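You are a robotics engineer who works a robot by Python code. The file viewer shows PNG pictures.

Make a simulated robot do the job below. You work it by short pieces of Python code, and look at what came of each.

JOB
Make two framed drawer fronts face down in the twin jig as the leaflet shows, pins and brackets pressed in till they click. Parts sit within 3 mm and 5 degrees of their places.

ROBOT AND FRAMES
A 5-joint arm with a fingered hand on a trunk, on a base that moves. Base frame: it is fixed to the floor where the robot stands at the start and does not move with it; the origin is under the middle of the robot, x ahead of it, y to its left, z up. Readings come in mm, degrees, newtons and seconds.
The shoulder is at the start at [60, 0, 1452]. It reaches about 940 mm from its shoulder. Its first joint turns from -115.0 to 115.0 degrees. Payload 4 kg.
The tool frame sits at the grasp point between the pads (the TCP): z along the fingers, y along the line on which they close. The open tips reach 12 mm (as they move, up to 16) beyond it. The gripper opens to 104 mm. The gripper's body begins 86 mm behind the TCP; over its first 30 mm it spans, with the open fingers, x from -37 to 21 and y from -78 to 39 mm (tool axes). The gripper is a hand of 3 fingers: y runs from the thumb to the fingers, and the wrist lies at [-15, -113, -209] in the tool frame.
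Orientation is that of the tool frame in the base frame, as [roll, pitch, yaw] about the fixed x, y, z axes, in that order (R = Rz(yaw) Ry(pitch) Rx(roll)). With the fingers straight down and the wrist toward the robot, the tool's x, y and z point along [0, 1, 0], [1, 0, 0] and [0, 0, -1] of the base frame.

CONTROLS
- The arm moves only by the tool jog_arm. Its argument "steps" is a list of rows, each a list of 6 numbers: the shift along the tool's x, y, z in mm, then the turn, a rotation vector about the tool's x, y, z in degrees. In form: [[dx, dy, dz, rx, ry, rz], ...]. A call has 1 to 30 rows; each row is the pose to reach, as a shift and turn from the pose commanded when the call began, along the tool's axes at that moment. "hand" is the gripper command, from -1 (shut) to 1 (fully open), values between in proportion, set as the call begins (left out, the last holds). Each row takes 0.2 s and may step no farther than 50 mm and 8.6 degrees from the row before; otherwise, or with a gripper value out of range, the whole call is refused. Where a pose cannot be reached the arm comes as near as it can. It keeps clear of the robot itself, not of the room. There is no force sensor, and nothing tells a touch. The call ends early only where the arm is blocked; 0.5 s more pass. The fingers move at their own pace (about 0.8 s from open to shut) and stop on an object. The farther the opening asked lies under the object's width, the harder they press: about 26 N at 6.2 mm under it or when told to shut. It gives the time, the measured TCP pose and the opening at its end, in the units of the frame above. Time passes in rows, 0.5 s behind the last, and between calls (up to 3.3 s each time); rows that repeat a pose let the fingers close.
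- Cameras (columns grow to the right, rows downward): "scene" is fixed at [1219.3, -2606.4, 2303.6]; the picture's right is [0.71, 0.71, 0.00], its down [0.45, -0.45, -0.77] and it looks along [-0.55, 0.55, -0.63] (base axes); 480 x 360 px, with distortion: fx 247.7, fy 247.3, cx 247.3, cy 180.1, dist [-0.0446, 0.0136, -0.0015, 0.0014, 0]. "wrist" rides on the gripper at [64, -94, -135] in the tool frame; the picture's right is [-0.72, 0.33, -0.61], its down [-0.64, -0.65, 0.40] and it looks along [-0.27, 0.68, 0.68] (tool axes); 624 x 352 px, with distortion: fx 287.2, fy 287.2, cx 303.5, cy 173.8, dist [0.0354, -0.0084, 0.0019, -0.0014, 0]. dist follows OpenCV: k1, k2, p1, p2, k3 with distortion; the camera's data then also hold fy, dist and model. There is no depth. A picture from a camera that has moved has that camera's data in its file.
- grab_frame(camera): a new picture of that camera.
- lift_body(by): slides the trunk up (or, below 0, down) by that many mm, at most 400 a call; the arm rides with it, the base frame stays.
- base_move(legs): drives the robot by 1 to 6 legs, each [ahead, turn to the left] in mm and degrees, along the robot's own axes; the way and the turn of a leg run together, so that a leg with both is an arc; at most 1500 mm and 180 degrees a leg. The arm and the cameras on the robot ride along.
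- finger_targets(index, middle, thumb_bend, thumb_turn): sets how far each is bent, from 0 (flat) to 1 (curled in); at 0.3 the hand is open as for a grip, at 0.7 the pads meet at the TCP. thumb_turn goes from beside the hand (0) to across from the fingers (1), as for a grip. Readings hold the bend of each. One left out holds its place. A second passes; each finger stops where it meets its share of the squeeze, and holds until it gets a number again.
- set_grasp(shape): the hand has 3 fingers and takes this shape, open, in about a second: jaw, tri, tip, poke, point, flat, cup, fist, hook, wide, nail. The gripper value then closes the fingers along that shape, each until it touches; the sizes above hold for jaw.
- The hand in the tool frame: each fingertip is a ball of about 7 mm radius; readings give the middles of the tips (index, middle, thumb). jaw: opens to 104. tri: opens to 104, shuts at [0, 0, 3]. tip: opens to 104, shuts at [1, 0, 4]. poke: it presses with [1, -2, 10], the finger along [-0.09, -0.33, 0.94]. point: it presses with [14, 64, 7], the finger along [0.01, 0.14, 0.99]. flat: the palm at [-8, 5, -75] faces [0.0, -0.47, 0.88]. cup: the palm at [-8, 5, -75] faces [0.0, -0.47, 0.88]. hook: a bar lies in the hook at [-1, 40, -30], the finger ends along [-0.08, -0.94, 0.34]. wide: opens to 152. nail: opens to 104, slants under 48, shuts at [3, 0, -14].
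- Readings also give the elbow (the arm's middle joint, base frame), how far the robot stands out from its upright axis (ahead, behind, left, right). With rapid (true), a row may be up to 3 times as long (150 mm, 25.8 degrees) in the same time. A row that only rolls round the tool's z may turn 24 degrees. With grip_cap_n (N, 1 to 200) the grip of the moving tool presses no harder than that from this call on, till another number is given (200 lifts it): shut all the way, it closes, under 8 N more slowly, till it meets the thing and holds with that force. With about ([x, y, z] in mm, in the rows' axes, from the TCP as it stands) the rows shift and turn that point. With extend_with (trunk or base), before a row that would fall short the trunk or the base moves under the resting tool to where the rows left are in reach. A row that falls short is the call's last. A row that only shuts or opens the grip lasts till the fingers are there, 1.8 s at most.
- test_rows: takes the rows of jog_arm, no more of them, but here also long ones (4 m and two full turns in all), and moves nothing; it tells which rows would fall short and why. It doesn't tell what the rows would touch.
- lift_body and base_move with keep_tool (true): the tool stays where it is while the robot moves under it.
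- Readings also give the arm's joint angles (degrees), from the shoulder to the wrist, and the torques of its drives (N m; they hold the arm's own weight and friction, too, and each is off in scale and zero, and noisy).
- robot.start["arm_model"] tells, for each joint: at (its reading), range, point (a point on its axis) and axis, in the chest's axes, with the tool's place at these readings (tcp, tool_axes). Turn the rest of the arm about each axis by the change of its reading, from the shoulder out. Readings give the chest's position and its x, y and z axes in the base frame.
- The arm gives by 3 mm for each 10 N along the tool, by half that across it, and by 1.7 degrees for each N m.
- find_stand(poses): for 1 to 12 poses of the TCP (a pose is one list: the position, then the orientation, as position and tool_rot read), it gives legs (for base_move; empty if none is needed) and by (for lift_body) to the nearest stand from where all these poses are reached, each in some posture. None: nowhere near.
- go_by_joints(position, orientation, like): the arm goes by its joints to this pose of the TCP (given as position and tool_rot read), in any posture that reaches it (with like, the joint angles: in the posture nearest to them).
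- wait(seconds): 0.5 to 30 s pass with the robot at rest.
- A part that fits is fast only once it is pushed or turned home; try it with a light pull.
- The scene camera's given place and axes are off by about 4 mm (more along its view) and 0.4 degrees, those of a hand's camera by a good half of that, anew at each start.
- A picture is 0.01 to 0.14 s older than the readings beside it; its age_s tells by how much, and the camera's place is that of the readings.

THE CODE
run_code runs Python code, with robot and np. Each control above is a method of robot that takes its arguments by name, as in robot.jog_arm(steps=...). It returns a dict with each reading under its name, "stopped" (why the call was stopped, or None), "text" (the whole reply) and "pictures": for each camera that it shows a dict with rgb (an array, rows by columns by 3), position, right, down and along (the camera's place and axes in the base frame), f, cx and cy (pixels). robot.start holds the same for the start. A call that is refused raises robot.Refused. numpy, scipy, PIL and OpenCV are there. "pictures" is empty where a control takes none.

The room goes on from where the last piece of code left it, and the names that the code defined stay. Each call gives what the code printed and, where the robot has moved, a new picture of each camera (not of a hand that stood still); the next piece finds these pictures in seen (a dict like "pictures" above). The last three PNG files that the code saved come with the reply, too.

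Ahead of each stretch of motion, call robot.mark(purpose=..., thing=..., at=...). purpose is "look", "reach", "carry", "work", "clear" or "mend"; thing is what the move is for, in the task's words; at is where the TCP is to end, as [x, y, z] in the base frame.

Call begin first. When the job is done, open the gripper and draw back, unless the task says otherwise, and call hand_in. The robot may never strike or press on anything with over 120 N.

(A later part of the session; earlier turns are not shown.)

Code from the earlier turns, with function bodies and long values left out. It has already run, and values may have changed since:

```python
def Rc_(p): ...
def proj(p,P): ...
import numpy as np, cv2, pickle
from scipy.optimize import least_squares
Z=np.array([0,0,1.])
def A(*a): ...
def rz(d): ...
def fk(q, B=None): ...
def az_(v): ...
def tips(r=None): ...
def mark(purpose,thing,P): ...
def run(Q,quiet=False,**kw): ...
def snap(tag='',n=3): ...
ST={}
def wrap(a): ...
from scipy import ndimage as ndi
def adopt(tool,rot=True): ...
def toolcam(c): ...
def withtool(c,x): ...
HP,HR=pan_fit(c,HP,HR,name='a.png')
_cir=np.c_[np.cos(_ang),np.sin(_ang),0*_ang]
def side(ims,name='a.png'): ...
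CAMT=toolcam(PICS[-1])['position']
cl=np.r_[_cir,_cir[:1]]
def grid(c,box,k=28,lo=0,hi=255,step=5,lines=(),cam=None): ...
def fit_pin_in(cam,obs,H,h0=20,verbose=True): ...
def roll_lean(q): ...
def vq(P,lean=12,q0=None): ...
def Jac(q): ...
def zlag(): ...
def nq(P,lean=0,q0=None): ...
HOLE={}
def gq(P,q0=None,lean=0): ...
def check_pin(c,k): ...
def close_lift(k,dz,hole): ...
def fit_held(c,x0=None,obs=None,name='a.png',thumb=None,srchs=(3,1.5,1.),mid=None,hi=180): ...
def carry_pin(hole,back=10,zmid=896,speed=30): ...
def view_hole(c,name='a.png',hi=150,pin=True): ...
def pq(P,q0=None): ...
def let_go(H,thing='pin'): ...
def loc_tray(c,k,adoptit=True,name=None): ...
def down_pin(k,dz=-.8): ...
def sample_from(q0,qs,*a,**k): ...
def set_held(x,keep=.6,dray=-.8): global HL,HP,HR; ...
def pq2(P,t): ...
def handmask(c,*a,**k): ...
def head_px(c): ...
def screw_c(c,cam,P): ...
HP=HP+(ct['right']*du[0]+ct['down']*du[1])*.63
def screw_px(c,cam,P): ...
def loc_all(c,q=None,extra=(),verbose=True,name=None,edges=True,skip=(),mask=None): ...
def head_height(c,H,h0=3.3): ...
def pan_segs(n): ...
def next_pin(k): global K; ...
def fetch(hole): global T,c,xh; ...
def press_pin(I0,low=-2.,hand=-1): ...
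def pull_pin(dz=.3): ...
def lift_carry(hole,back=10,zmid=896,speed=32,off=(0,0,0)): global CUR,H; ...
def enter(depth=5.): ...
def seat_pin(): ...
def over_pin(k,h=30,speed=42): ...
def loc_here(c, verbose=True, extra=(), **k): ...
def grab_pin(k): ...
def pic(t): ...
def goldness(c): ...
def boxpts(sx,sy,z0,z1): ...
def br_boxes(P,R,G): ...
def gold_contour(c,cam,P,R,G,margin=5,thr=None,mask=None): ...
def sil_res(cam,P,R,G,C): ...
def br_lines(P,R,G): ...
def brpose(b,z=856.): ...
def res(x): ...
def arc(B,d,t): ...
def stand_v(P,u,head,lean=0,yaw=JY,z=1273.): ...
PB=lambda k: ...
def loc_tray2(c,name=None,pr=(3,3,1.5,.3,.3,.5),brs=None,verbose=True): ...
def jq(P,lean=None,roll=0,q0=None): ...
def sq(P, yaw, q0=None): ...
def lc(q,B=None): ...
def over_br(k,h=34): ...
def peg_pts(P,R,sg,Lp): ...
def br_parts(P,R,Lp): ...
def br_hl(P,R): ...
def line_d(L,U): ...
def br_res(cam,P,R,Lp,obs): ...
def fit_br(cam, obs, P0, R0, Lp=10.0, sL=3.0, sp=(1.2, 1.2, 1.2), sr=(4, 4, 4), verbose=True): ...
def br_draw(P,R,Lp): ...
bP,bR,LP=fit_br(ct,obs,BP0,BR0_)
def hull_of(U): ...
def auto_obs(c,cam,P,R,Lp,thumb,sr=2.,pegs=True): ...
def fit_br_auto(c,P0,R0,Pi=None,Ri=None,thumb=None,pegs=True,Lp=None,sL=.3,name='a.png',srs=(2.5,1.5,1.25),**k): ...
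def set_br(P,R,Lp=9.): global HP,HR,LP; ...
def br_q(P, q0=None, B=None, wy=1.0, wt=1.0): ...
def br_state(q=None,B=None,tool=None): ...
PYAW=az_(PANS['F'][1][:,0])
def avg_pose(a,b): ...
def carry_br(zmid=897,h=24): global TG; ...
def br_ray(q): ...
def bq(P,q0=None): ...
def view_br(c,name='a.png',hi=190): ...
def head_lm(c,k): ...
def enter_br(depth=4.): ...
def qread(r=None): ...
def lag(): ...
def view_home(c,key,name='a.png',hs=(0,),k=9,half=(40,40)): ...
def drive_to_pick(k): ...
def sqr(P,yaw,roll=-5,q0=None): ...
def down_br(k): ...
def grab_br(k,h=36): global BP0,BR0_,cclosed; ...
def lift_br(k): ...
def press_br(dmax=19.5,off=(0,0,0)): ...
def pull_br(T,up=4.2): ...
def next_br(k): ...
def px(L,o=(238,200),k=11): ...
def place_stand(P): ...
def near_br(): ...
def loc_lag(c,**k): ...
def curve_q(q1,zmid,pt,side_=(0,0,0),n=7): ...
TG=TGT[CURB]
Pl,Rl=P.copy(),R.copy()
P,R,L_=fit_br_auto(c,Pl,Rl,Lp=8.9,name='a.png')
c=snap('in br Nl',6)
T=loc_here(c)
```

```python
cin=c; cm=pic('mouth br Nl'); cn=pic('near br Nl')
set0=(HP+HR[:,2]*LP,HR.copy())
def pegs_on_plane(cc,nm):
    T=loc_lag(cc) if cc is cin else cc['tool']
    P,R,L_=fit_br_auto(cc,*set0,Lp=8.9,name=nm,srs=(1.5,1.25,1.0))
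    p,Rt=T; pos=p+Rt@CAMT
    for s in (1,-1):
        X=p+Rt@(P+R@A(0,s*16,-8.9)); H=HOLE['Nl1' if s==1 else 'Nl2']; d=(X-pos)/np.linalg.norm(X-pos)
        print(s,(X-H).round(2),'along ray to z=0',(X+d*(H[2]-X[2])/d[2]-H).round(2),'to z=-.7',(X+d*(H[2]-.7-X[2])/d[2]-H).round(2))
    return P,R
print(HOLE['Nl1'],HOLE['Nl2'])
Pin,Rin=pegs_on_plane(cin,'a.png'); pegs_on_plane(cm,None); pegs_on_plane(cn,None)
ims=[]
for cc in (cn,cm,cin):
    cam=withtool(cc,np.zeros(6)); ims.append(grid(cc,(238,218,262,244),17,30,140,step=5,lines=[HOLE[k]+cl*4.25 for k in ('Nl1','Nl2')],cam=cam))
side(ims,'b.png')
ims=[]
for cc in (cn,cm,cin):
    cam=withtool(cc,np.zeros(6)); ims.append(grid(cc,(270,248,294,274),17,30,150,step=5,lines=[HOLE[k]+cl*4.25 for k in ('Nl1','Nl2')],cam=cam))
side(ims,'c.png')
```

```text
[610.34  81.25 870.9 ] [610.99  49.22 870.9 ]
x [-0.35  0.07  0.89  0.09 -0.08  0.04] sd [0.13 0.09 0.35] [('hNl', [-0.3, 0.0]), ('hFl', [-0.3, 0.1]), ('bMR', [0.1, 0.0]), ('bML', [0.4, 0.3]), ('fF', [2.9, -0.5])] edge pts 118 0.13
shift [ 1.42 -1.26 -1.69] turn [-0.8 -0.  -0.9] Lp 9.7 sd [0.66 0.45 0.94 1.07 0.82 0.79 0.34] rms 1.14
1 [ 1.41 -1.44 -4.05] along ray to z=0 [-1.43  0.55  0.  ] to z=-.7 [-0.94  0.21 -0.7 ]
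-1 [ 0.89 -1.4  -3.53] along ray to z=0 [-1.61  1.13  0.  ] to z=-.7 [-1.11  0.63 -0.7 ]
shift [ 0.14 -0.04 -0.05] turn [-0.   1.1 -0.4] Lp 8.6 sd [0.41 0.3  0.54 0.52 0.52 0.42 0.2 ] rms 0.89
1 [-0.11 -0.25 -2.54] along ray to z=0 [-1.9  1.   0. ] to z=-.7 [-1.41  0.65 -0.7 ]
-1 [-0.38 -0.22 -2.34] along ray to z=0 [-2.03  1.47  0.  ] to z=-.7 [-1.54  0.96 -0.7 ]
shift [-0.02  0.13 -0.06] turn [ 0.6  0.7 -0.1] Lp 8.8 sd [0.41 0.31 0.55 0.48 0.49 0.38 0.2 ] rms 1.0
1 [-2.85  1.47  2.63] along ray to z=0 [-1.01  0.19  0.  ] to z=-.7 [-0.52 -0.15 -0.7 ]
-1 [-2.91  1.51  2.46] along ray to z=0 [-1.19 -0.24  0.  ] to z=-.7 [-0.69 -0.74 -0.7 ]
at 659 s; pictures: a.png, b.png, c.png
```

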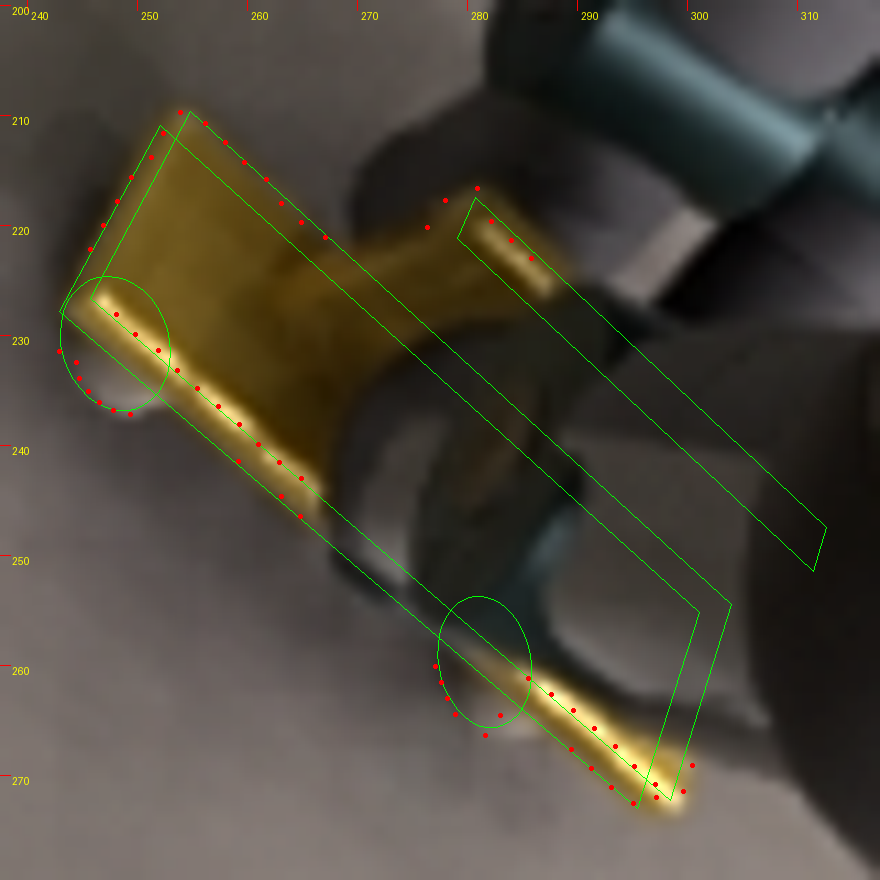

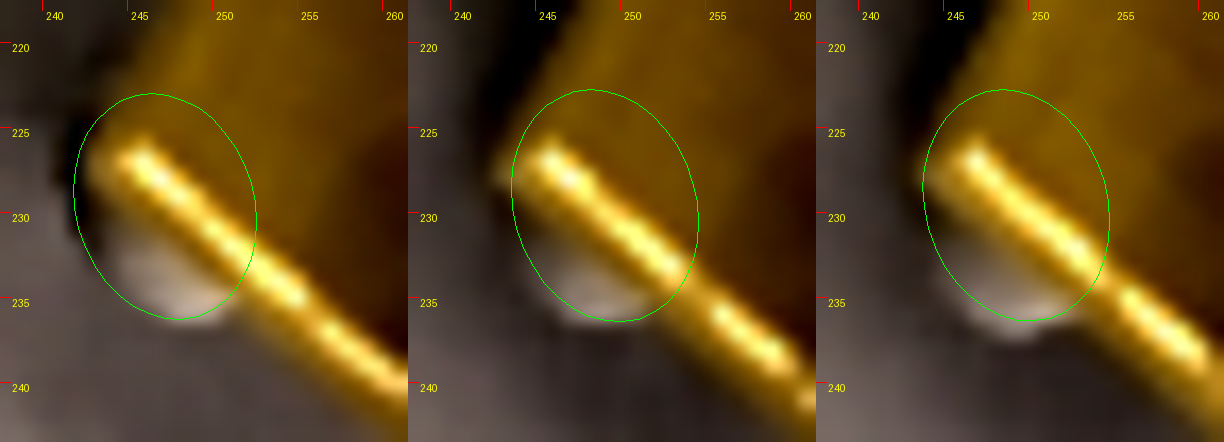

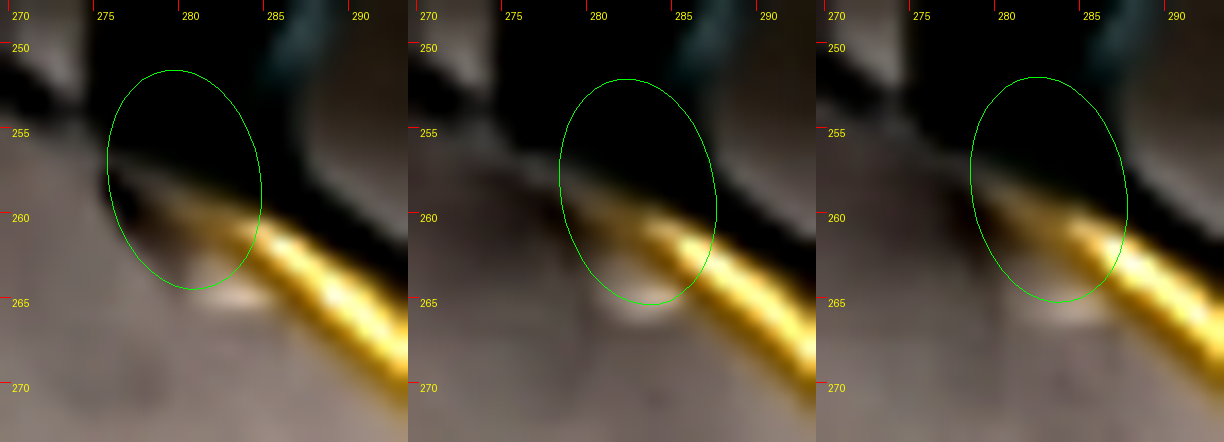

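```python
off=A(1.4,-.15,0)
mark('mend','bracket',fk(bq(TG+off-Z*7))[0])
run([bq(TG-Z*3+off*.2),bq(TG-Z*2.4+off),bq(TG-Z*3.6+off),bq(TG-Z*5.2+off),bq(TG-Z*7+off)]); c=snap('in2 br Nl',6); T=loc_lag(c); view_br(c)
```

```text
t 660.0 tcp [612.3  68.3 894.2] read-cmd [-1.4  0.3  4.1] [0.1 0.4 0. ] dq [ 0.1  0.3 -0.4  0.2 -0.8] w 0.2 cz 1272.6 tq [  0.1  -12.19  -1.29   0.11   0.07]
x [ 0.55 -0.28 -0.75 -0.1  -0.16  0.01] sd [0.14 0.09 0.38] [('hNl', [-0.4, 0.4]), ('hFl', [-0.2, -0.0]), ('bMR', [0.2, 0.8]), ('bML', [0.4, 0.3]), ('fF', [0.5, 0.9])] edge pts 116 0.22
pegs [ 2.03 -0.48 -3.65] yaw -0.02 tilt [ 0.16 -0.34]
holes px [[248.8, 231.3], [283.1, 260.7]] pegs px [[246.9, 230.7], [280.8, 259.5]]
at 660 s; pictures: scene, wrist, a.png
```

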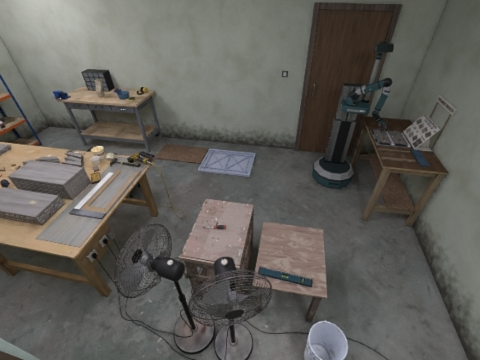

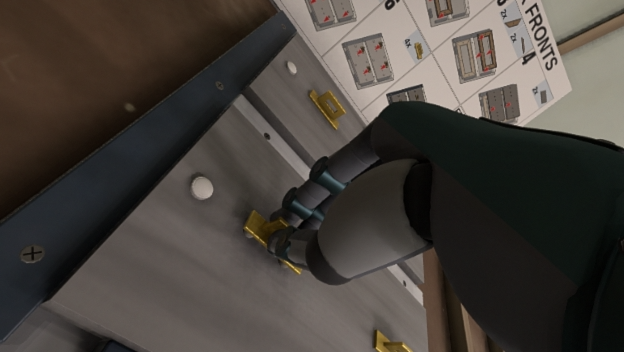

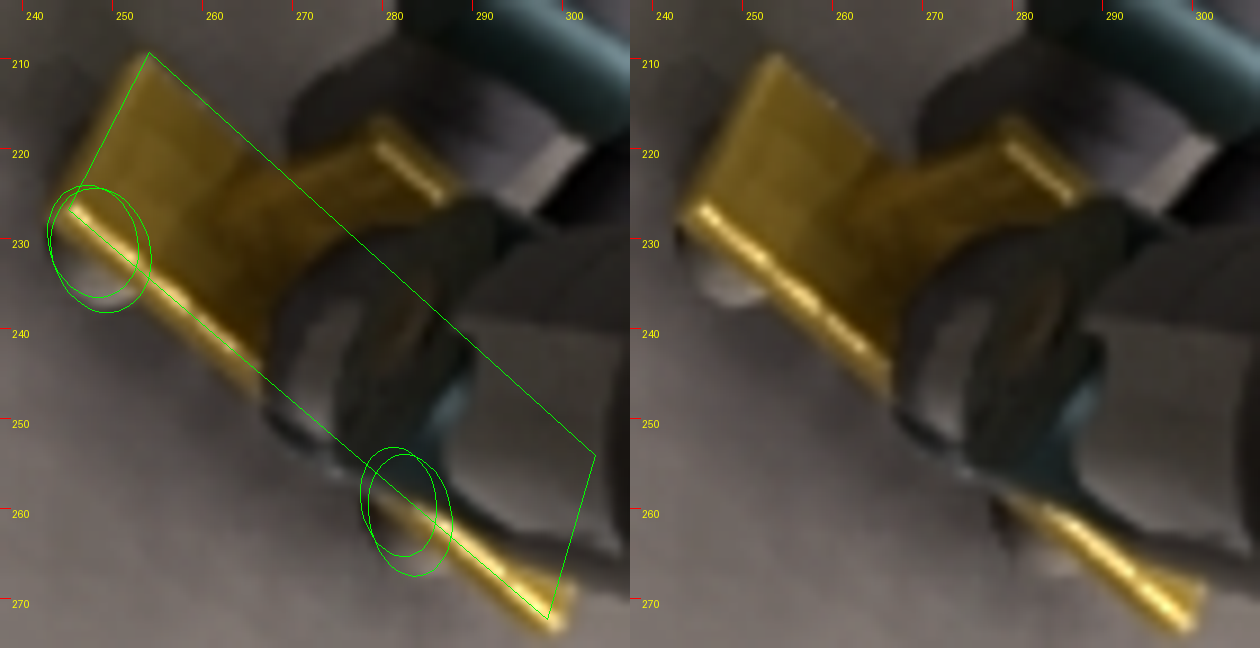

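```python
cin2=c
ims=[]
for cc in (cin,cin2):
    cam=withtool(cc,np.zeros(6)); ims.append(grid(cc,(238,218,262,244),13,20,140,step=5,lines=[HOLE[k]+cl*4.25 for k in ('Nl1','Nl2')],cam=cam)); ims.append(grid(cc,(238,218,262,244),13,20,140,step=5))
side(ims,'b.png')
ims=[]
for cc in (cin,cin2):
    cam=withtool(cc,np.zeros(6)); ims.append(grid(cc,(270,248,294,274),13,20,150,step=5,lines=[HOLE[k]+cl*4.25 for k in ('Nl1','Nl2')],cam=cam)); ims.append(grid(cc,(270,248,294,274),13,20,150,step=5))
side(ims,'c.png')
c2=snap('in2b',16); c2['tool']=cin2['tool']
side([grid(pic('near br Nl'),(238,200,308,280),9,0,170,step=10),grid(c2,(238,200,308,280),9,0,170,step=10)],'a.png')
print(tips())
```

```text
[[  6.9   2.6   3.9]
 [-10.3   4.1   3.2]
 [  0.7  -8.4   2. ]]
at 660 s; pictures: b.png, c.png, a.png
```

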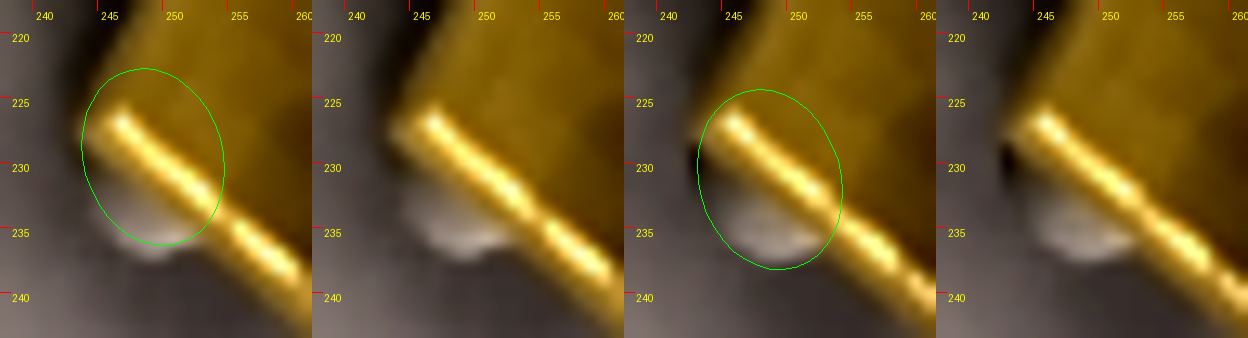

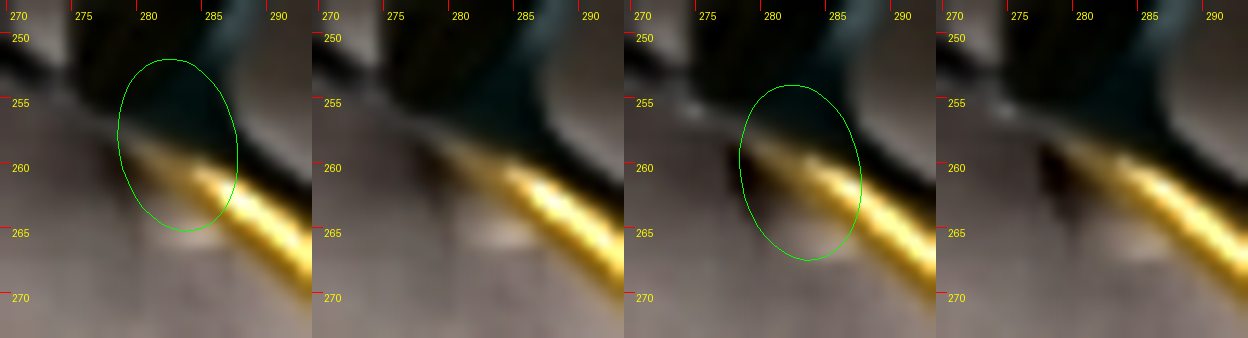

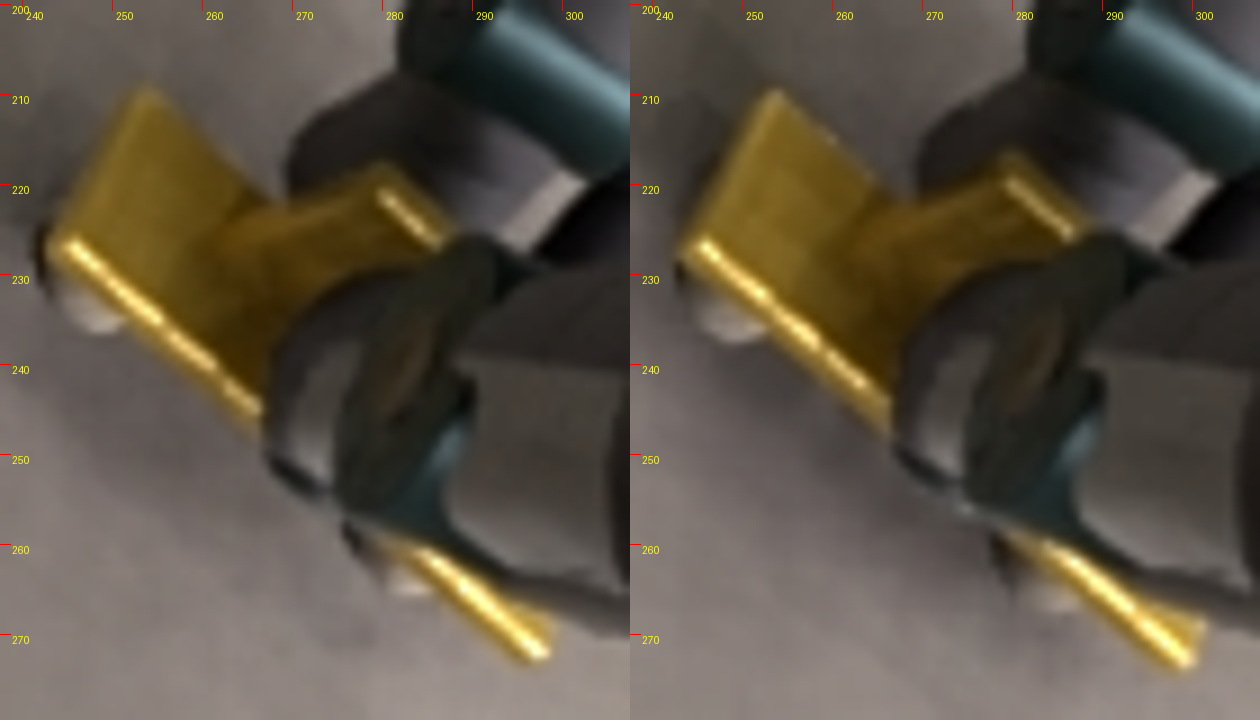

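```python
f9=lambda L:px(L,(238-70,200),9)
obs={'e':f9([(705,246),(760,292),(808,332),(860,380),(1075,563),(1120,603),(1185,657)]),'p':f9([(790,98),(830,138),(870,182),(755,105),(725,160),(700,205),(1205,620),(1199,645)]),'f':f9([(1012,182),(1040,204),(1072,232)]),'t':f9([(990,154),(960,170),(1035,165),(1080,207)])}
P1,R1,L_=fit_br(toolcam(c2),obs,*set0,8.9,.1,sp=(.8,.8,.8),sr=(5,5,5))
P2,R2,L_=fit_br_auto(c2,*set0,Pi=P1,Ri=R1,Lp=8.9,sL=.1,name='a.png',srs=(1.25,1.0),sp=(.8,.8,.8),sr=(5,5,5),pegs=False)
p,Rt=c2['tool']; pos=p+Rt@CAMT
for P,R in ((P1,R1),(P2,R2)):
    Rb=Rt@R; print('yaw',wrap(az_(Rb[:,0])-PYAW),'tilt',np.degrees(np.arcsin(Rb[2,:2])))
    for s in (1,-1):
        X=p+Rt@(P+R@A(0,s*16,-8.9)); H=HOLE['Nl1' if s==1 else 'Nl2']; d=(X-pos)/np.linalg.norm(X-pos)
        print(s,(X-H).round(2),'along ray to z=0',(X+d*(H[2]-X[2])/d[2]-H).round(2),proj(withtool(c2,np.zeros(6)),X).round(1))
```

```text
shift [0.36 0.31 0.41] turn [-2.8  4.3 -2.3] Lp 8.9 sd [0.42 0.31 0.54 0.62 0.75 0.57 0.1 ] rms 0.66
shift [0.27 0.02 0.32] turn [-2.6  3.1 -1.8] Lp 8.9 sd [0.37 0.27 0.48 0.57 0.69 0.46 0.1 ] rms 0.82
yaw -2.4503158499936717 tilt [-4.03 -3.17]
1 [ 1.35 -1.28 -4.04] along ray to z=0 [-1.47  0.72  0.  ] [[247.  232.4]]
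-1 [ 0.09 -1.19 -2.26] along ray to z=0 [-1.5   0.46  0.  ] [[281.9 262.3]]
yaw -1.8572847932896934 tilt [-2.88 -2.95]
1 [ 1.58 -1.49 -4.09] along ray to z=0 [-1.28  0.54  0.  ] [[247.3 232.4]]
-1 [ 0.61 -1.42 -2.45] along ray to z=0 [-1.12  0.38  0.  ] [[282.2 261.8]]
at 660 s; pictures: a.png
```

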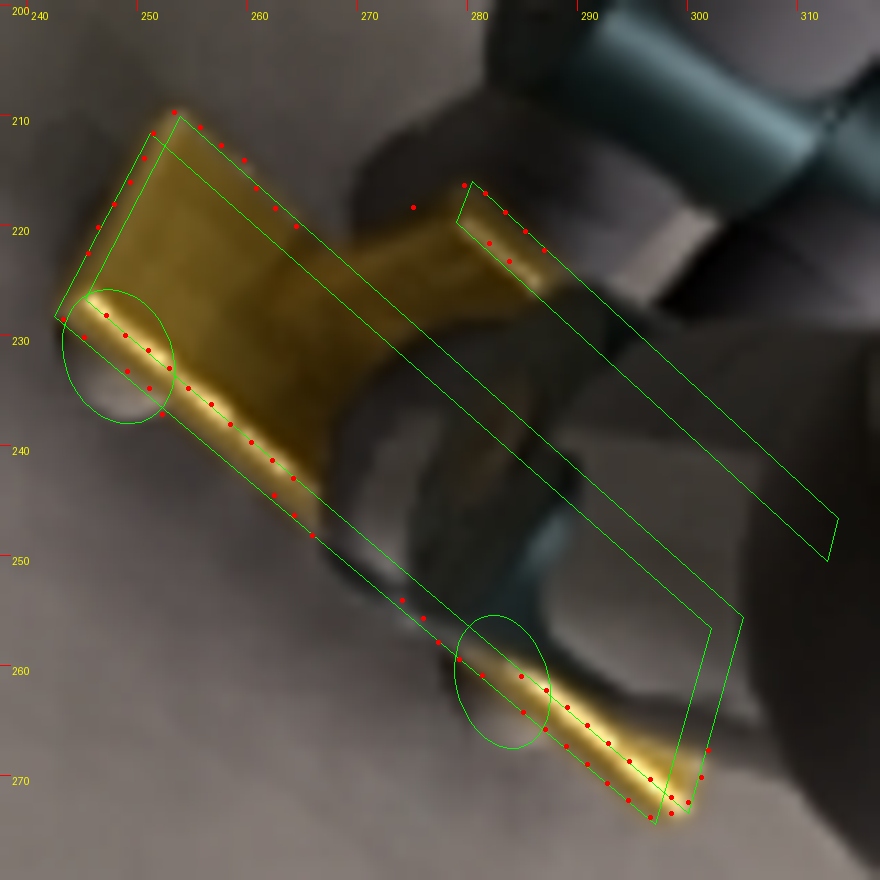

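```python
run([bq(TG-Z*3+off*.7),bq(TG+Z*1+off*.2)]); print(tips().tolist()); c=snap('up br Nl',12); T=loc_lag(c,name='c.png')
P3,R3,L_=fit_br_auto(c,*set0,Pi=P2,Ri=R2,Lp=8.9,sL=.1,name='a.png',srs=(2,1.5,1.0),sp=(.8,.8,.8),sr=(5,5,5))
cam=withtool(c,np.zeros(6))
side([grid(c,(234,204,304,280),9,0,170,step=10,lines=[HOLE[k]+cl*4.25 for k in ('Nl1','Nl2')],cam=cam),grid(c,(234,204,304,280),9,0,170,step=10)],'b.png')
```

```text
t 660.8 tcp [610.1  68.6 899.7] read-cmd [-2.5  0.5  1.6] [0.2 0.3 0.1] dq [ 0.2  0.7 -0.5 -0.2 -0.8] w 0.1 cz 1272.5 tq [  0.09 -15.22  -1.75  -0.61   0.09]
[[6.9, 2.6, 3.9], [-10.3, 4.1, 3.2], [0.7, -8.4, 2.0]]
x [-0.78 -0.51  0.3   0.05 -0.01 -0.01] sd [0.14 0.09 0.37] [('hNl', [-0.4, -0.0]), ('hFl', [-0.3, 0.1]), ('bMR', [0.1, 0.1]), ('bML', [0.4, 0.3]), ('fF', [2.9, -0.4])] edge pts 114 0.12
shift [-0.07  0.19  0.12] turn [-0.1  1.5 -1.2] Lp 8.9 sd [0.33 0.24 0.44 0.46 0.44 0.38 0.09] rms 1.01
at 661 s; pictures: scene, wrist, c.png, a.png, b.png
```

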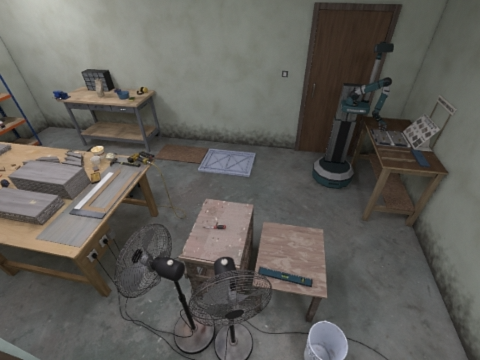

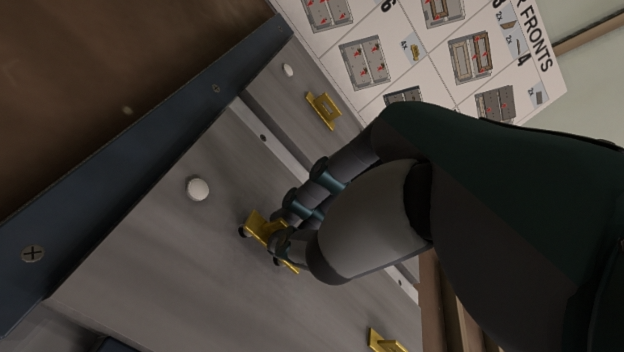

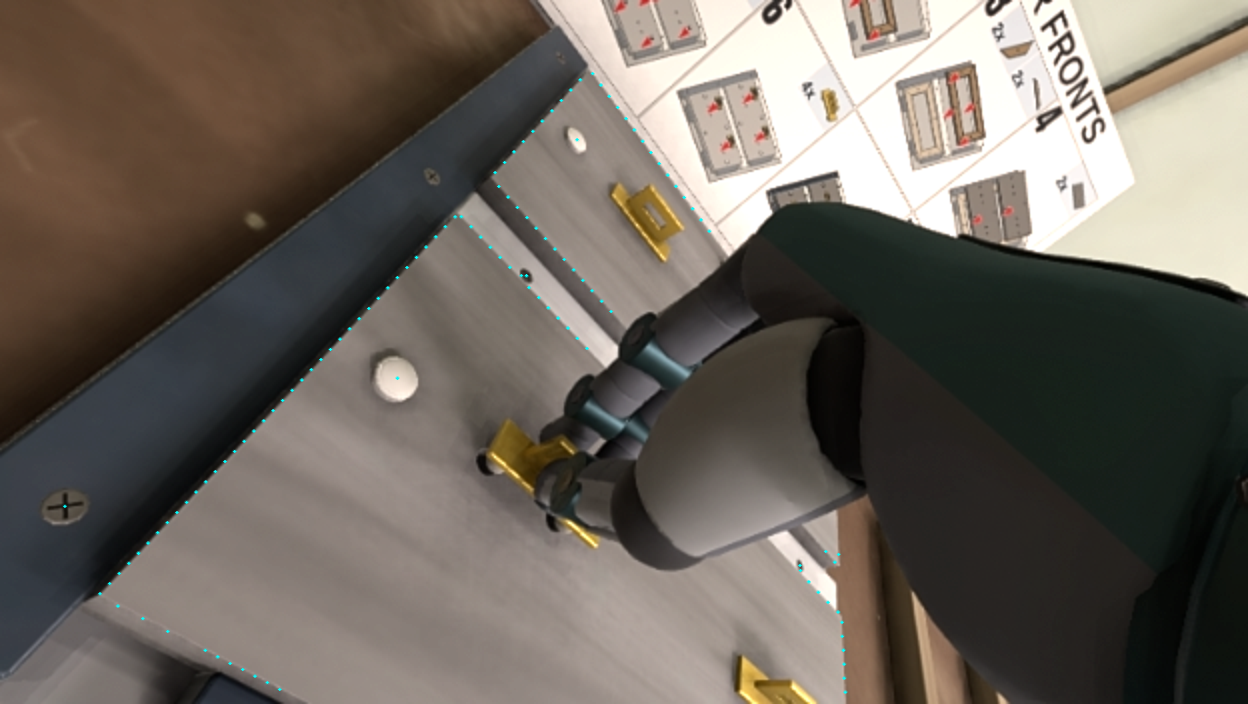

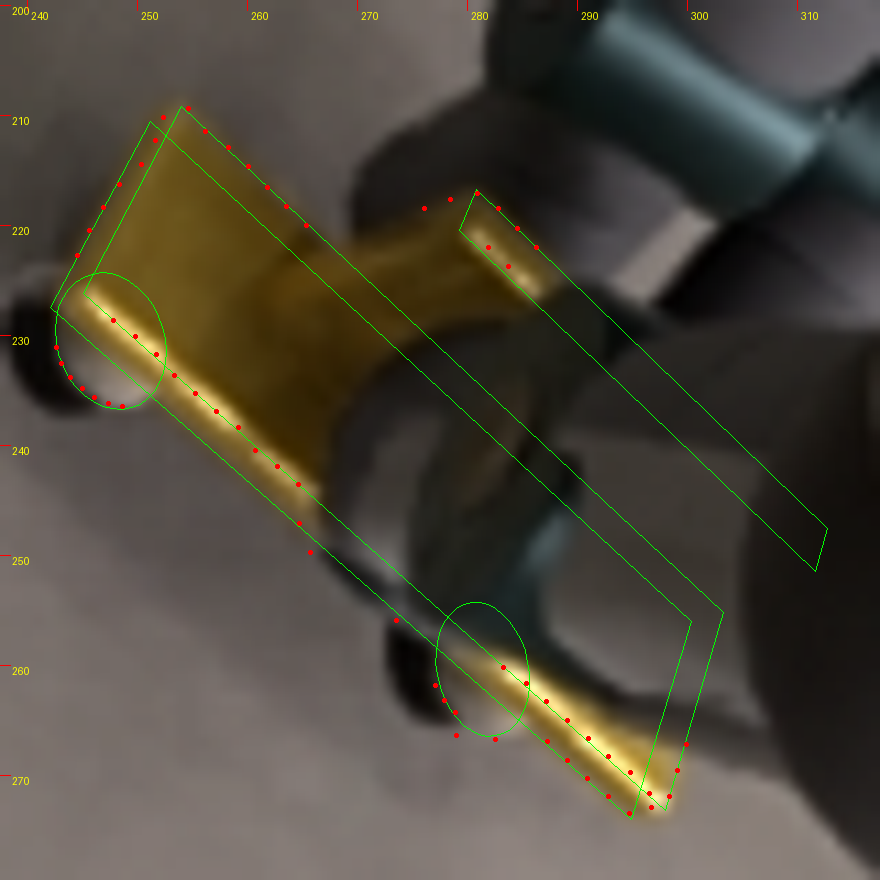

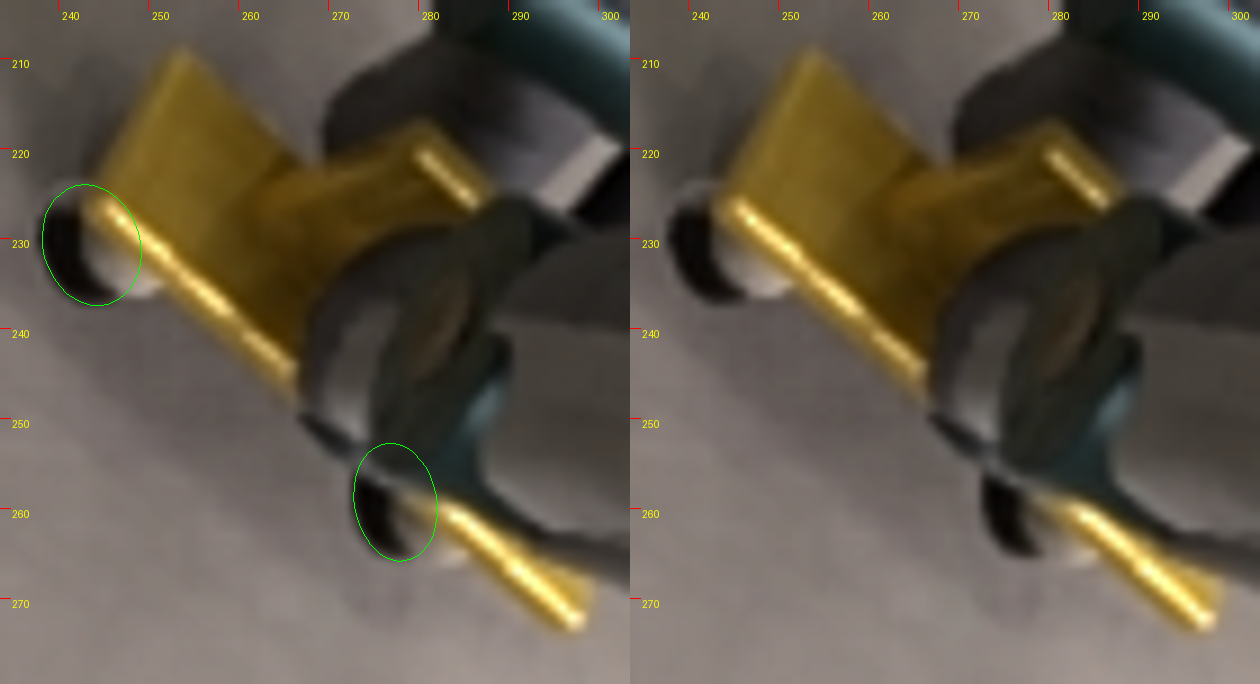

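```python
cup=c; cam=withtool(c,np.zeros(6)); pos=cam['position']
def onz(u,z):
    o=least_squares(lambda x:proj(cam,A(x[0],x[1],z))[0]-A(*u),TG[:2]); return A(*o.x,z)
Hs=[onz(u,870.9) for u in ((243.4,230.3),(277.5,258.8))]; Xs=[onz(u,875.0) for u in ((246.9,230.8),(280.6,260.5))]
mv=[h-x for h,x in zip(Hs,Xs)]; print('moves',mv,'spacing',np.linalg.norm(Hs[0]-Hs[1]),np.linalg.norm(Xs[0]-Xs[1]),'yaw err',np.degrees((mv[1][0]-mv[0][0])/32))
cur=br_state()[0]; print('commanded now',cur-TG,'-> contact command (old model)',cur-TG+(mv[0]+mv[1])/2)
P0_,R0_=set0; Rn=R0_@rz(-1.25); Pn=P0_+R0_@A(0,16,0)-Rn@A(0,16,0)
set_br(Pn,Rn,8.9); print('new model now',br_state()[0]-TG,br_state()[1:], 'contact command (new model)',br_state()[0]-TG+(mv[0]+mv[1])/2)
q=bq(TG+A(1.4,0,-3.3)); print(br_state(q),roll_lean(q),roll_lean(ST['q']))
```

```text
moves [array([ 1.44,  0.32, -4.1 ]), array([ 2.25, -0.04, -4.1 ])] spacing 32.25010261205798 31.879488099312162 yaw err 1.443363189339898
commanded now [ 0.28 -0.03  1.  ] -> contact command (old model) [ 2.12  0.11 -3.1 ]
new model now [-0.07 -0.03  1.  ] (np.float64(-1.28), array([ 0.  , -0.24])) contact command (new model) [ 1.77  0.11 -3.1 ]
(array([612.07,  65.24, 867.6 ]), np.float64(-0.14), array([-0.02, -1.1 ])) (np.float64(-4.454200783027174), np.float64(9.290018959529736)) (np.float64(-4.472651729363612), np.float64(8.43702482456934))
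at 661 s; pictures: none, as the robot has not moved
```

```python
run([bq(TG+A(1.1,-.15,-1.2)),bq(TG+A(1.35,-.2,-2.8)),bq(TG+A(1.6,-.2,-4.2)),bq(TG+A(1.5,-.2,-6.8))]); print(tips().tolist()); c=snap('in3 br Nl',8); T=loc_lag(c); view_br(c)
```

```text
t 661.8 tcp [612.5  68.6 893.5] read-cmd [-1.6  0.2  3.3] [ 0.4  0.2 -0.3] dq [ 0.1  0.5 -0.4 -0.1 -0.4] w 0.1 cz 1272.3 tq [ -0.71 -12.19  -0.98   0.42   0.19]
[[6.9, 2.6, 3.9], [-10.3, 4.1, 3.2], [0.7, -8.4, 2.0]]
x [ 0.4  -0.2  -0.48  0.12 -0.28 -0.24] sd [0.14 0.08 0.38] [('hNl', [-0.5, 0.5]), ('hFl', [-0.2, -0.1]), ('bMR', [0.2, 0.8]), ('bML', [0.4, 0.4]), ('fF', [0.3, 0.9])] edge pts 114 0.19
pegs [ 2.02 -0.33 -4.04] yaw -0.38 tilt [ 0.26 -1.  ]
holes px [[249.6, 231.3], [283.3, 261.5]] pegs px [[246.9, 230.7], [280.5, 260.4]]
at 662 s; pictures: scene, wrist, a.png
```

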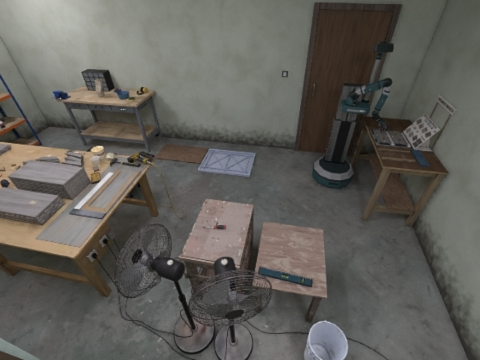

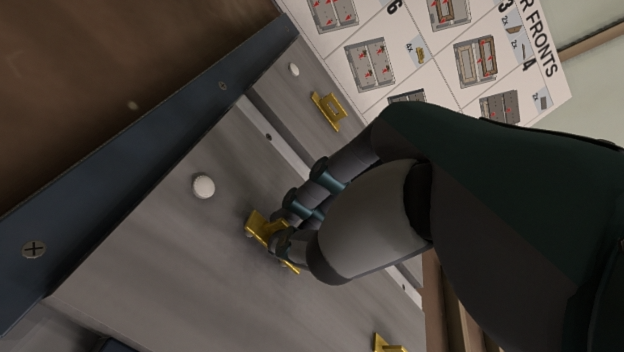

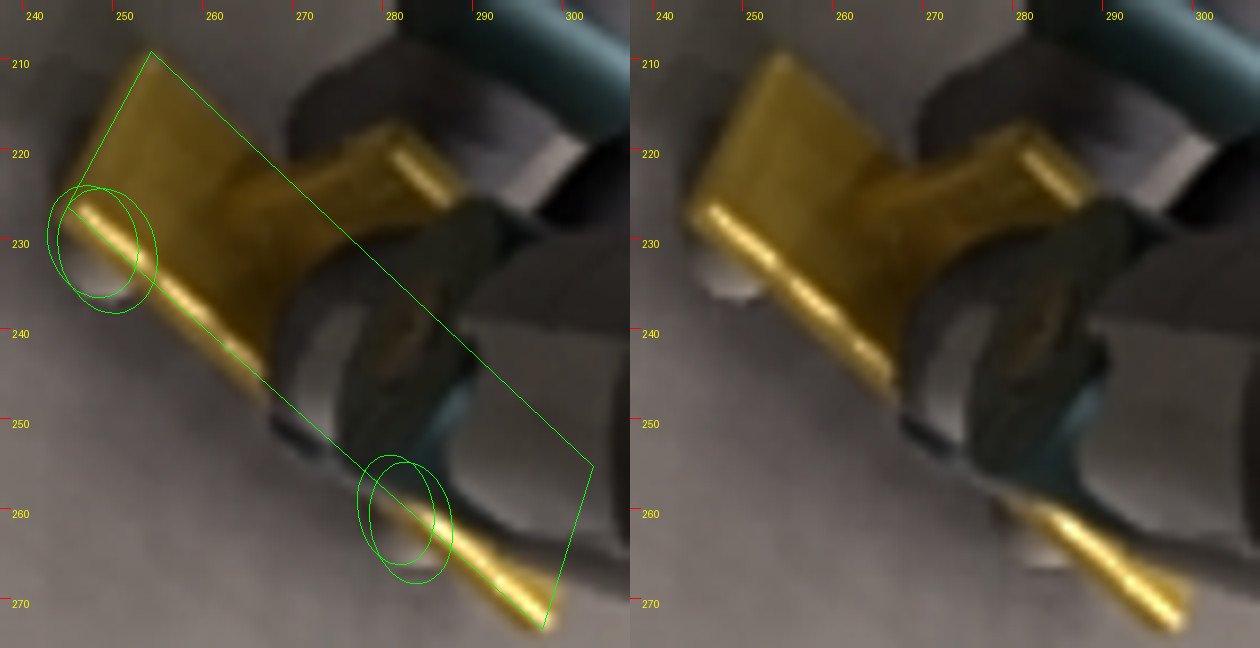

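```python
cin3=c
def reg_to(cref,cc,x0=None):
    # dense alignment over the panel plane (left pin region, fence edge, far parts), hand and bracket masked
    camr=withtool(cref,np.zeros(6)); m=ndi.binary_dilation(handmask(cref),iterations=14)
    g=lambda c_:ndi.gaussian_filter(np.log(c_['rgb'].astype(np.float32).mean(2)+8),.8)-ndi.gaussian_filter(np.log(c_['rgb'].astype(np.float32).mean(2)+8),5)
    Ir,Ic=g(cref),g(cc)
    pts=[]
    for k in ('Nl','Fl'):
        for r_ in np.arange(3,10,.7):
            pts.append(HOLE[k]+Z*2.5+_cir*r_)
    pts=np.vstack(pts)
    uu,vv=np.meshgrid(np.arange(520,860,1.5),np.arange(-170,190,1.5)); G=np.c_[uu.ravel(),vv.ravel(),np.full(uu.size,870.9)]
    P=np.vstack([pts,pts,G]); Q_=(P-camr['position'])@Rc_(camr).T; P=P[(Q_[:,2]>30)&(np.hypot(Q_[:,0],Q_[:,1])<1.2*Q_[:,2])]
    U=proj(camr,P); ok=(U[:,0]>12)&(U[:,0]<612)&(U[:,1]>12)&(U[:,1]<340); P,U=P[ok],U[ok]
    ok=~m[U[:,1].astype(int),U[:,0].astype(int)]&(np.hypot(U[:,0]-265,U[:,1]-240)>48); P,U=P[ok],U[ok]
    gr=ndi.map_coordinates(ndi.gaussian_gradient_magnitude(Ir,.7),[U[:,1],U[:,0]],order=1); ok=gr>.012; P,U=P[ok],U[ok]
    a=ndi.map_coordinates(Ir,[U[:,1],U[:,0]],order=3)
    def res(x):
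        V=proj(withtool(cc,x),P); return np.r_[(ndi.map_coordinates(Ic,[V[:,1],V[:,0]],order=1)-a)/.03,x/A(1,1,1,.2,.2,.2)]
    o=least_squares(res,np.zeros(6),loss='soft_l1',diff_step=None,x_scale=[1,1,1,.3,.3,.3]); print(len(P),o.x.round(2),np.median(abs(o.fun)).round(2))
    return withtool(cc,o.x),o.x
for nm,cc in (('near',cn),('mouth',cm),('in',cin),('in2',cin2),('in3',cin3)):
    cam,x=reg_to(cup,cc); print(nm,proj(cam,np.array(Hs)).round(1).tolist(),'z',(cc['tool'][0]+x[:3]).round(1),cc['r']['position'][2]); cc['camreg']=cam
print(cup['tool'][0])
ims=[]
for cc in (cm,cin,cin2,cin3):
    ims.append(grid(cc,(238,218,262,244),13,20,140,step=5,lines=[h+cl*4.25 for h in Hs],cam=cc['camreg']))
side(ims,'b.png')
ims=[]
for cc in (cm,cin,cin2,cin3):
    ims.append(grid(cc,(270,248,294,274),13,20,150,step=5,lines=[h+cl*4.25 for h in Hs],cam=cc['camreg']))
side(ims,'c.png')
```

```text
11954 [-0.64  0.01  0.43  0.04  0.   -0.05] 0.3
near [[246.9, 228.6], [280.3, 256.9]] z [609.   69.3 900.1] 900.8
11954 [-0.65  0.1   0.65  0.09  0.07 -0.  ] 0.32
mouth [[248.7, 228.7], [282.9, 257.7]] z [611.6  68.1 895.3] 894.8
11954 [ 0.05 -0.   -0.01 -0.02 -0.01 -0.01] 0.34
in [[249.0, 229.2], [283.2, 258.2]] z [612.   68.2 895. ] 894.1
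11954 [-0.78  0.09  0.65  0.11  0.05  0.01] 0.35
in2 [[248.4, 230.3], [283.0, 259.5]] z [613.4  67.8 894.1] 894.2
11954 [-0.82  0.09  0.69  0.14  0.05 -0.  ] 0.37
in3 [[249.2, 230.3], [283.1, 260.3]] z [613.6  68.3 893.7] 893.5
[611.77  67.63 900.  ]
at 662 s; pictures: b.png, c.png
```

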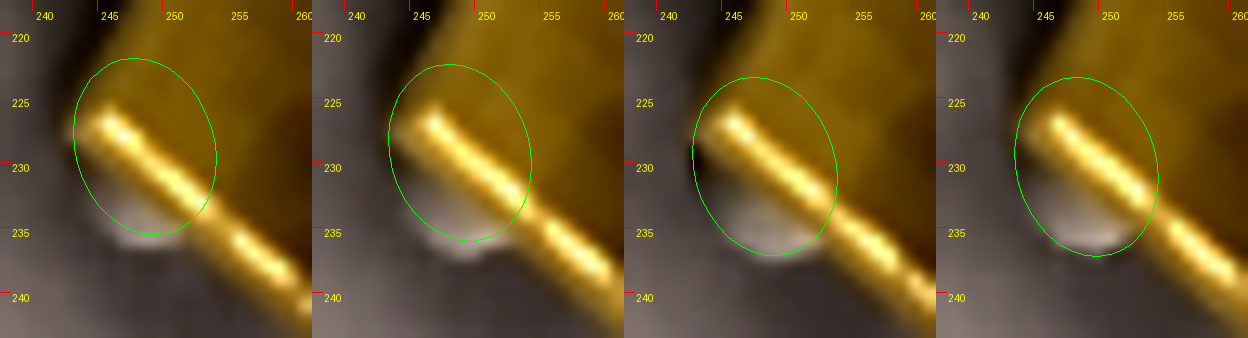

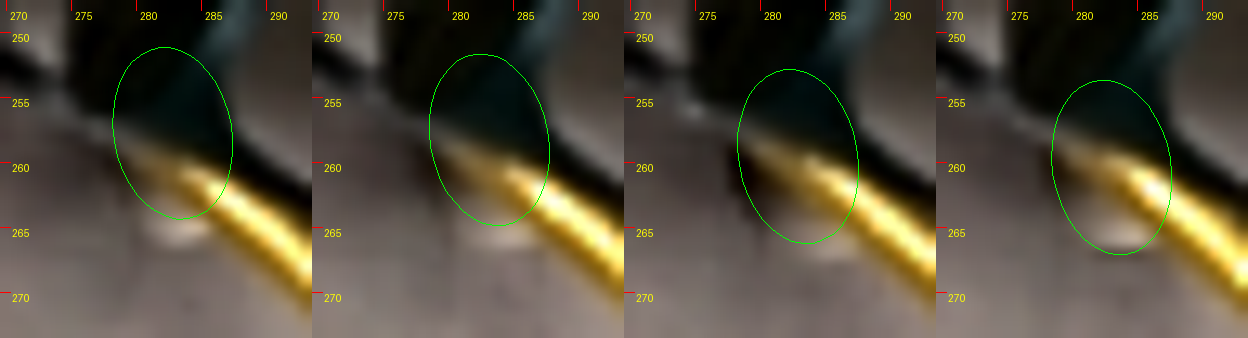

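```python
run([bq(TG+A(1.6,-.3,-4.6)),bq(TG+A(2.4,-.9,-4.6)),bq(TG+A(2.7,-1.1,-5.2)),bq(TG+A(2.2,-.7,-7.))]); print(tips().tolist()); c=snap('in4 br Nl',10); T=loc_lag(c)
cam,x=reg_to(cup,c); c['camreg']=cam; print(proj(cam,np.array(Hs)).round(1).tolist(),(c['tool'][0]+x[:3]).round(1))
def view_reg(c):
    side([grid(c,(238,204,308,280),9,0,170,step=10,lines=[h+cl*4.25 for h in Hs],cam=c['camreg']),grid(c,(238,204,308,280),9,0,170,step=10)],'a.png')
    side([grid(c,(238,218,262,244),13,20,140,step=5,lines=[h+cl*4.25 for h in Hs],cam=c['camreg']),grid(c,(238,218,262,244),13,20,140,step=5),grid(c,(270,248,294,274),13,20,150,step=5,lines=[h+cl*4.25 for h in Hs],cam=c['camreg']),grid(c,(270,248,294,274),13,20,150,step=5)],'b.png')
view_reg(c)
```

```text
t 662.9 tcp [613.3  69.2 891.8] read-cmd [-1.5  1.3  1.8] [ 0.5  0.4 -0.2] dq [ 0.1  0.7 -0.4 -0.1 -0.3] w 0.1 cz 1271.4 tq [  0.   -14.58  -2.13  -0.6    0.06]
[[6.9, 2.6, 3.9], [-11.5, 3.6, 3.0], [0.7, -8.4, 2.0]]
x [ 0.19  0.41 -0.84  0.18 -0.17 -0.23] sd [0.13 0.08 0.36] [('hNl', [-0.4, 0.5]), ('hFl', [-0.1, -0.0]), ('bMR', [0.2, 0.8]), ('bML', [0.4, 0.4]), ('fF', [0.1, 1.1])] edge pts 116 0.21
11954 [-0.77  0.09  0.66  0.11  0.05  0.  ] 0.43
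[[251.1, 230.2], [285.2, 260.5]] [614.2  68.4 891.6]
at 663 s; pictures: scene, wrist, a.png, b.png
```

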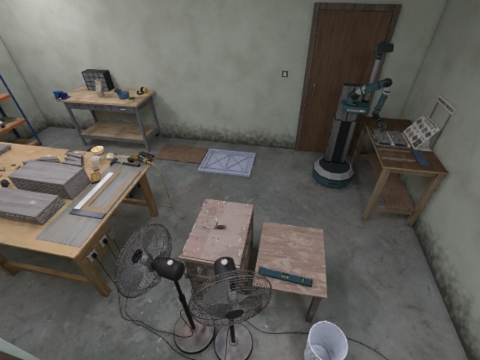

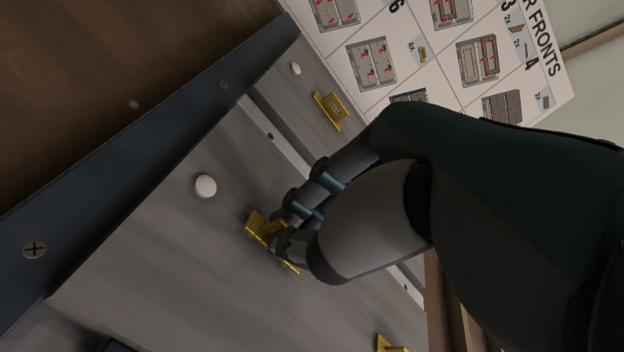

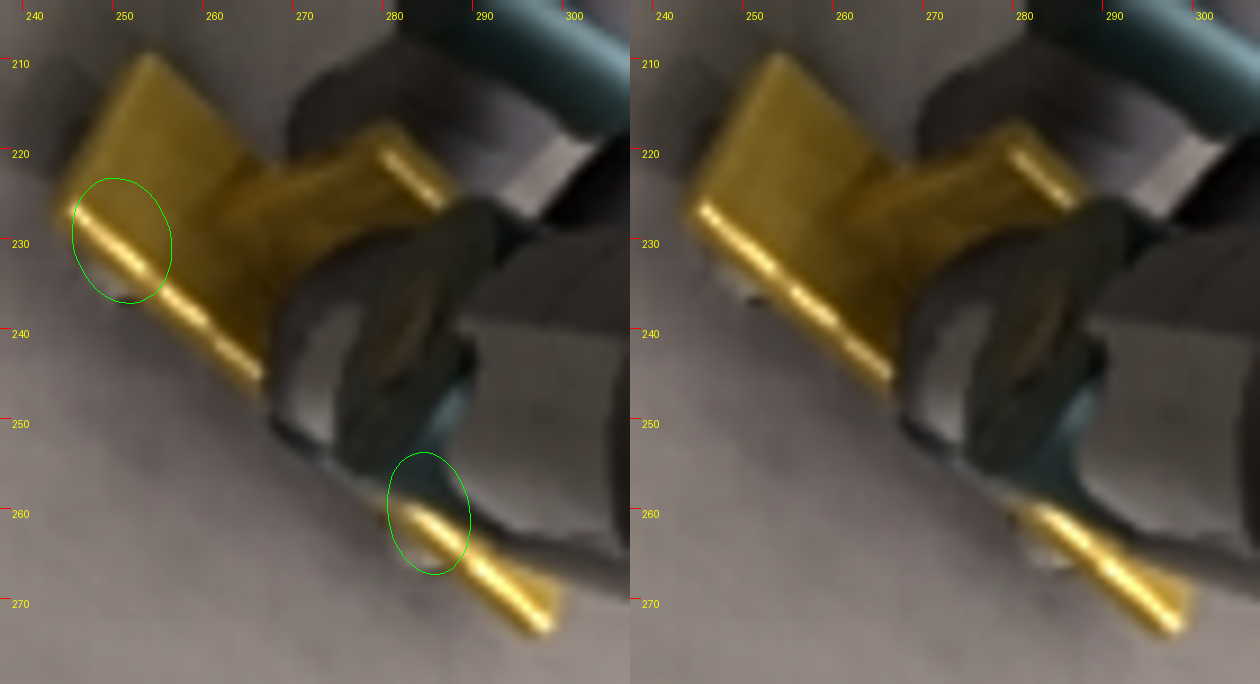

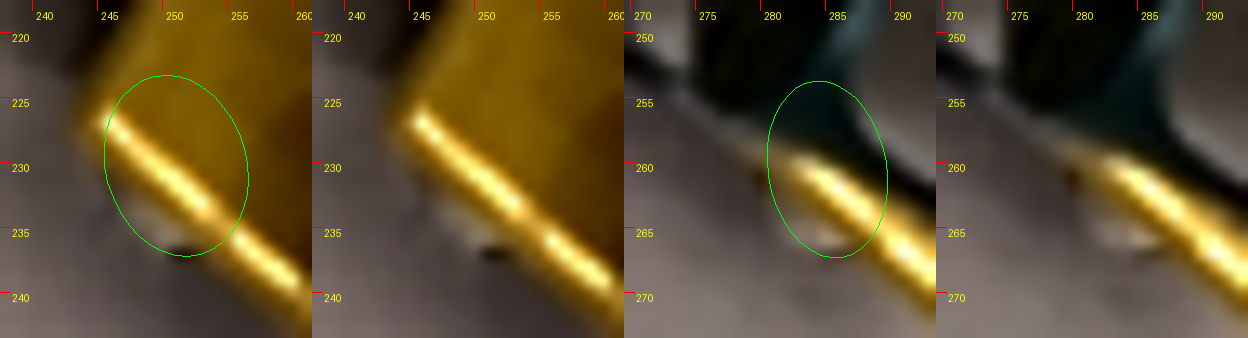

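```python
ST['dp']=ST['dp']+A(-2.1,.6,3.2); print(br_state()[0]-TG)
c,T=press_br()
```

```text
[ 0.1 -0.1 -3.8]
t 664.4 tcp [612.8  68.8 884.6] read-cmd [0.2 0.2 7.1] [ 0.3  0.1 -0.3] dq [ 0.1 -0.8  0.3  0.4 -0.3] w 0.1 cz 1271.4 tq [ 0.21 -4.96 -0.41  2.41 -0.19]
[[6.2, 0.8, 4.1], [-11.6, 3.9, 2.9], [0.0, -9.1, 1.7]]
x [ 2.13 -0.29 -0.48  0.11 -0.44 -0.25] sd [0.14 0.08 0.37] [('hNl', [-0.5, 0.6]), ('hFl', [-0.1, -0.2]), ('bMR', [0.2, 0.9]), ('bML', [0.4, 0.5]), ('fF', [0.1, 1.2])] edge pts 118 0.22
(array([612.98,  65.01, 857.96]), np.float64(-0.39), array([ 0.42, -1.04]))
at 664 s; pictures: scene, wrist, a.png
```

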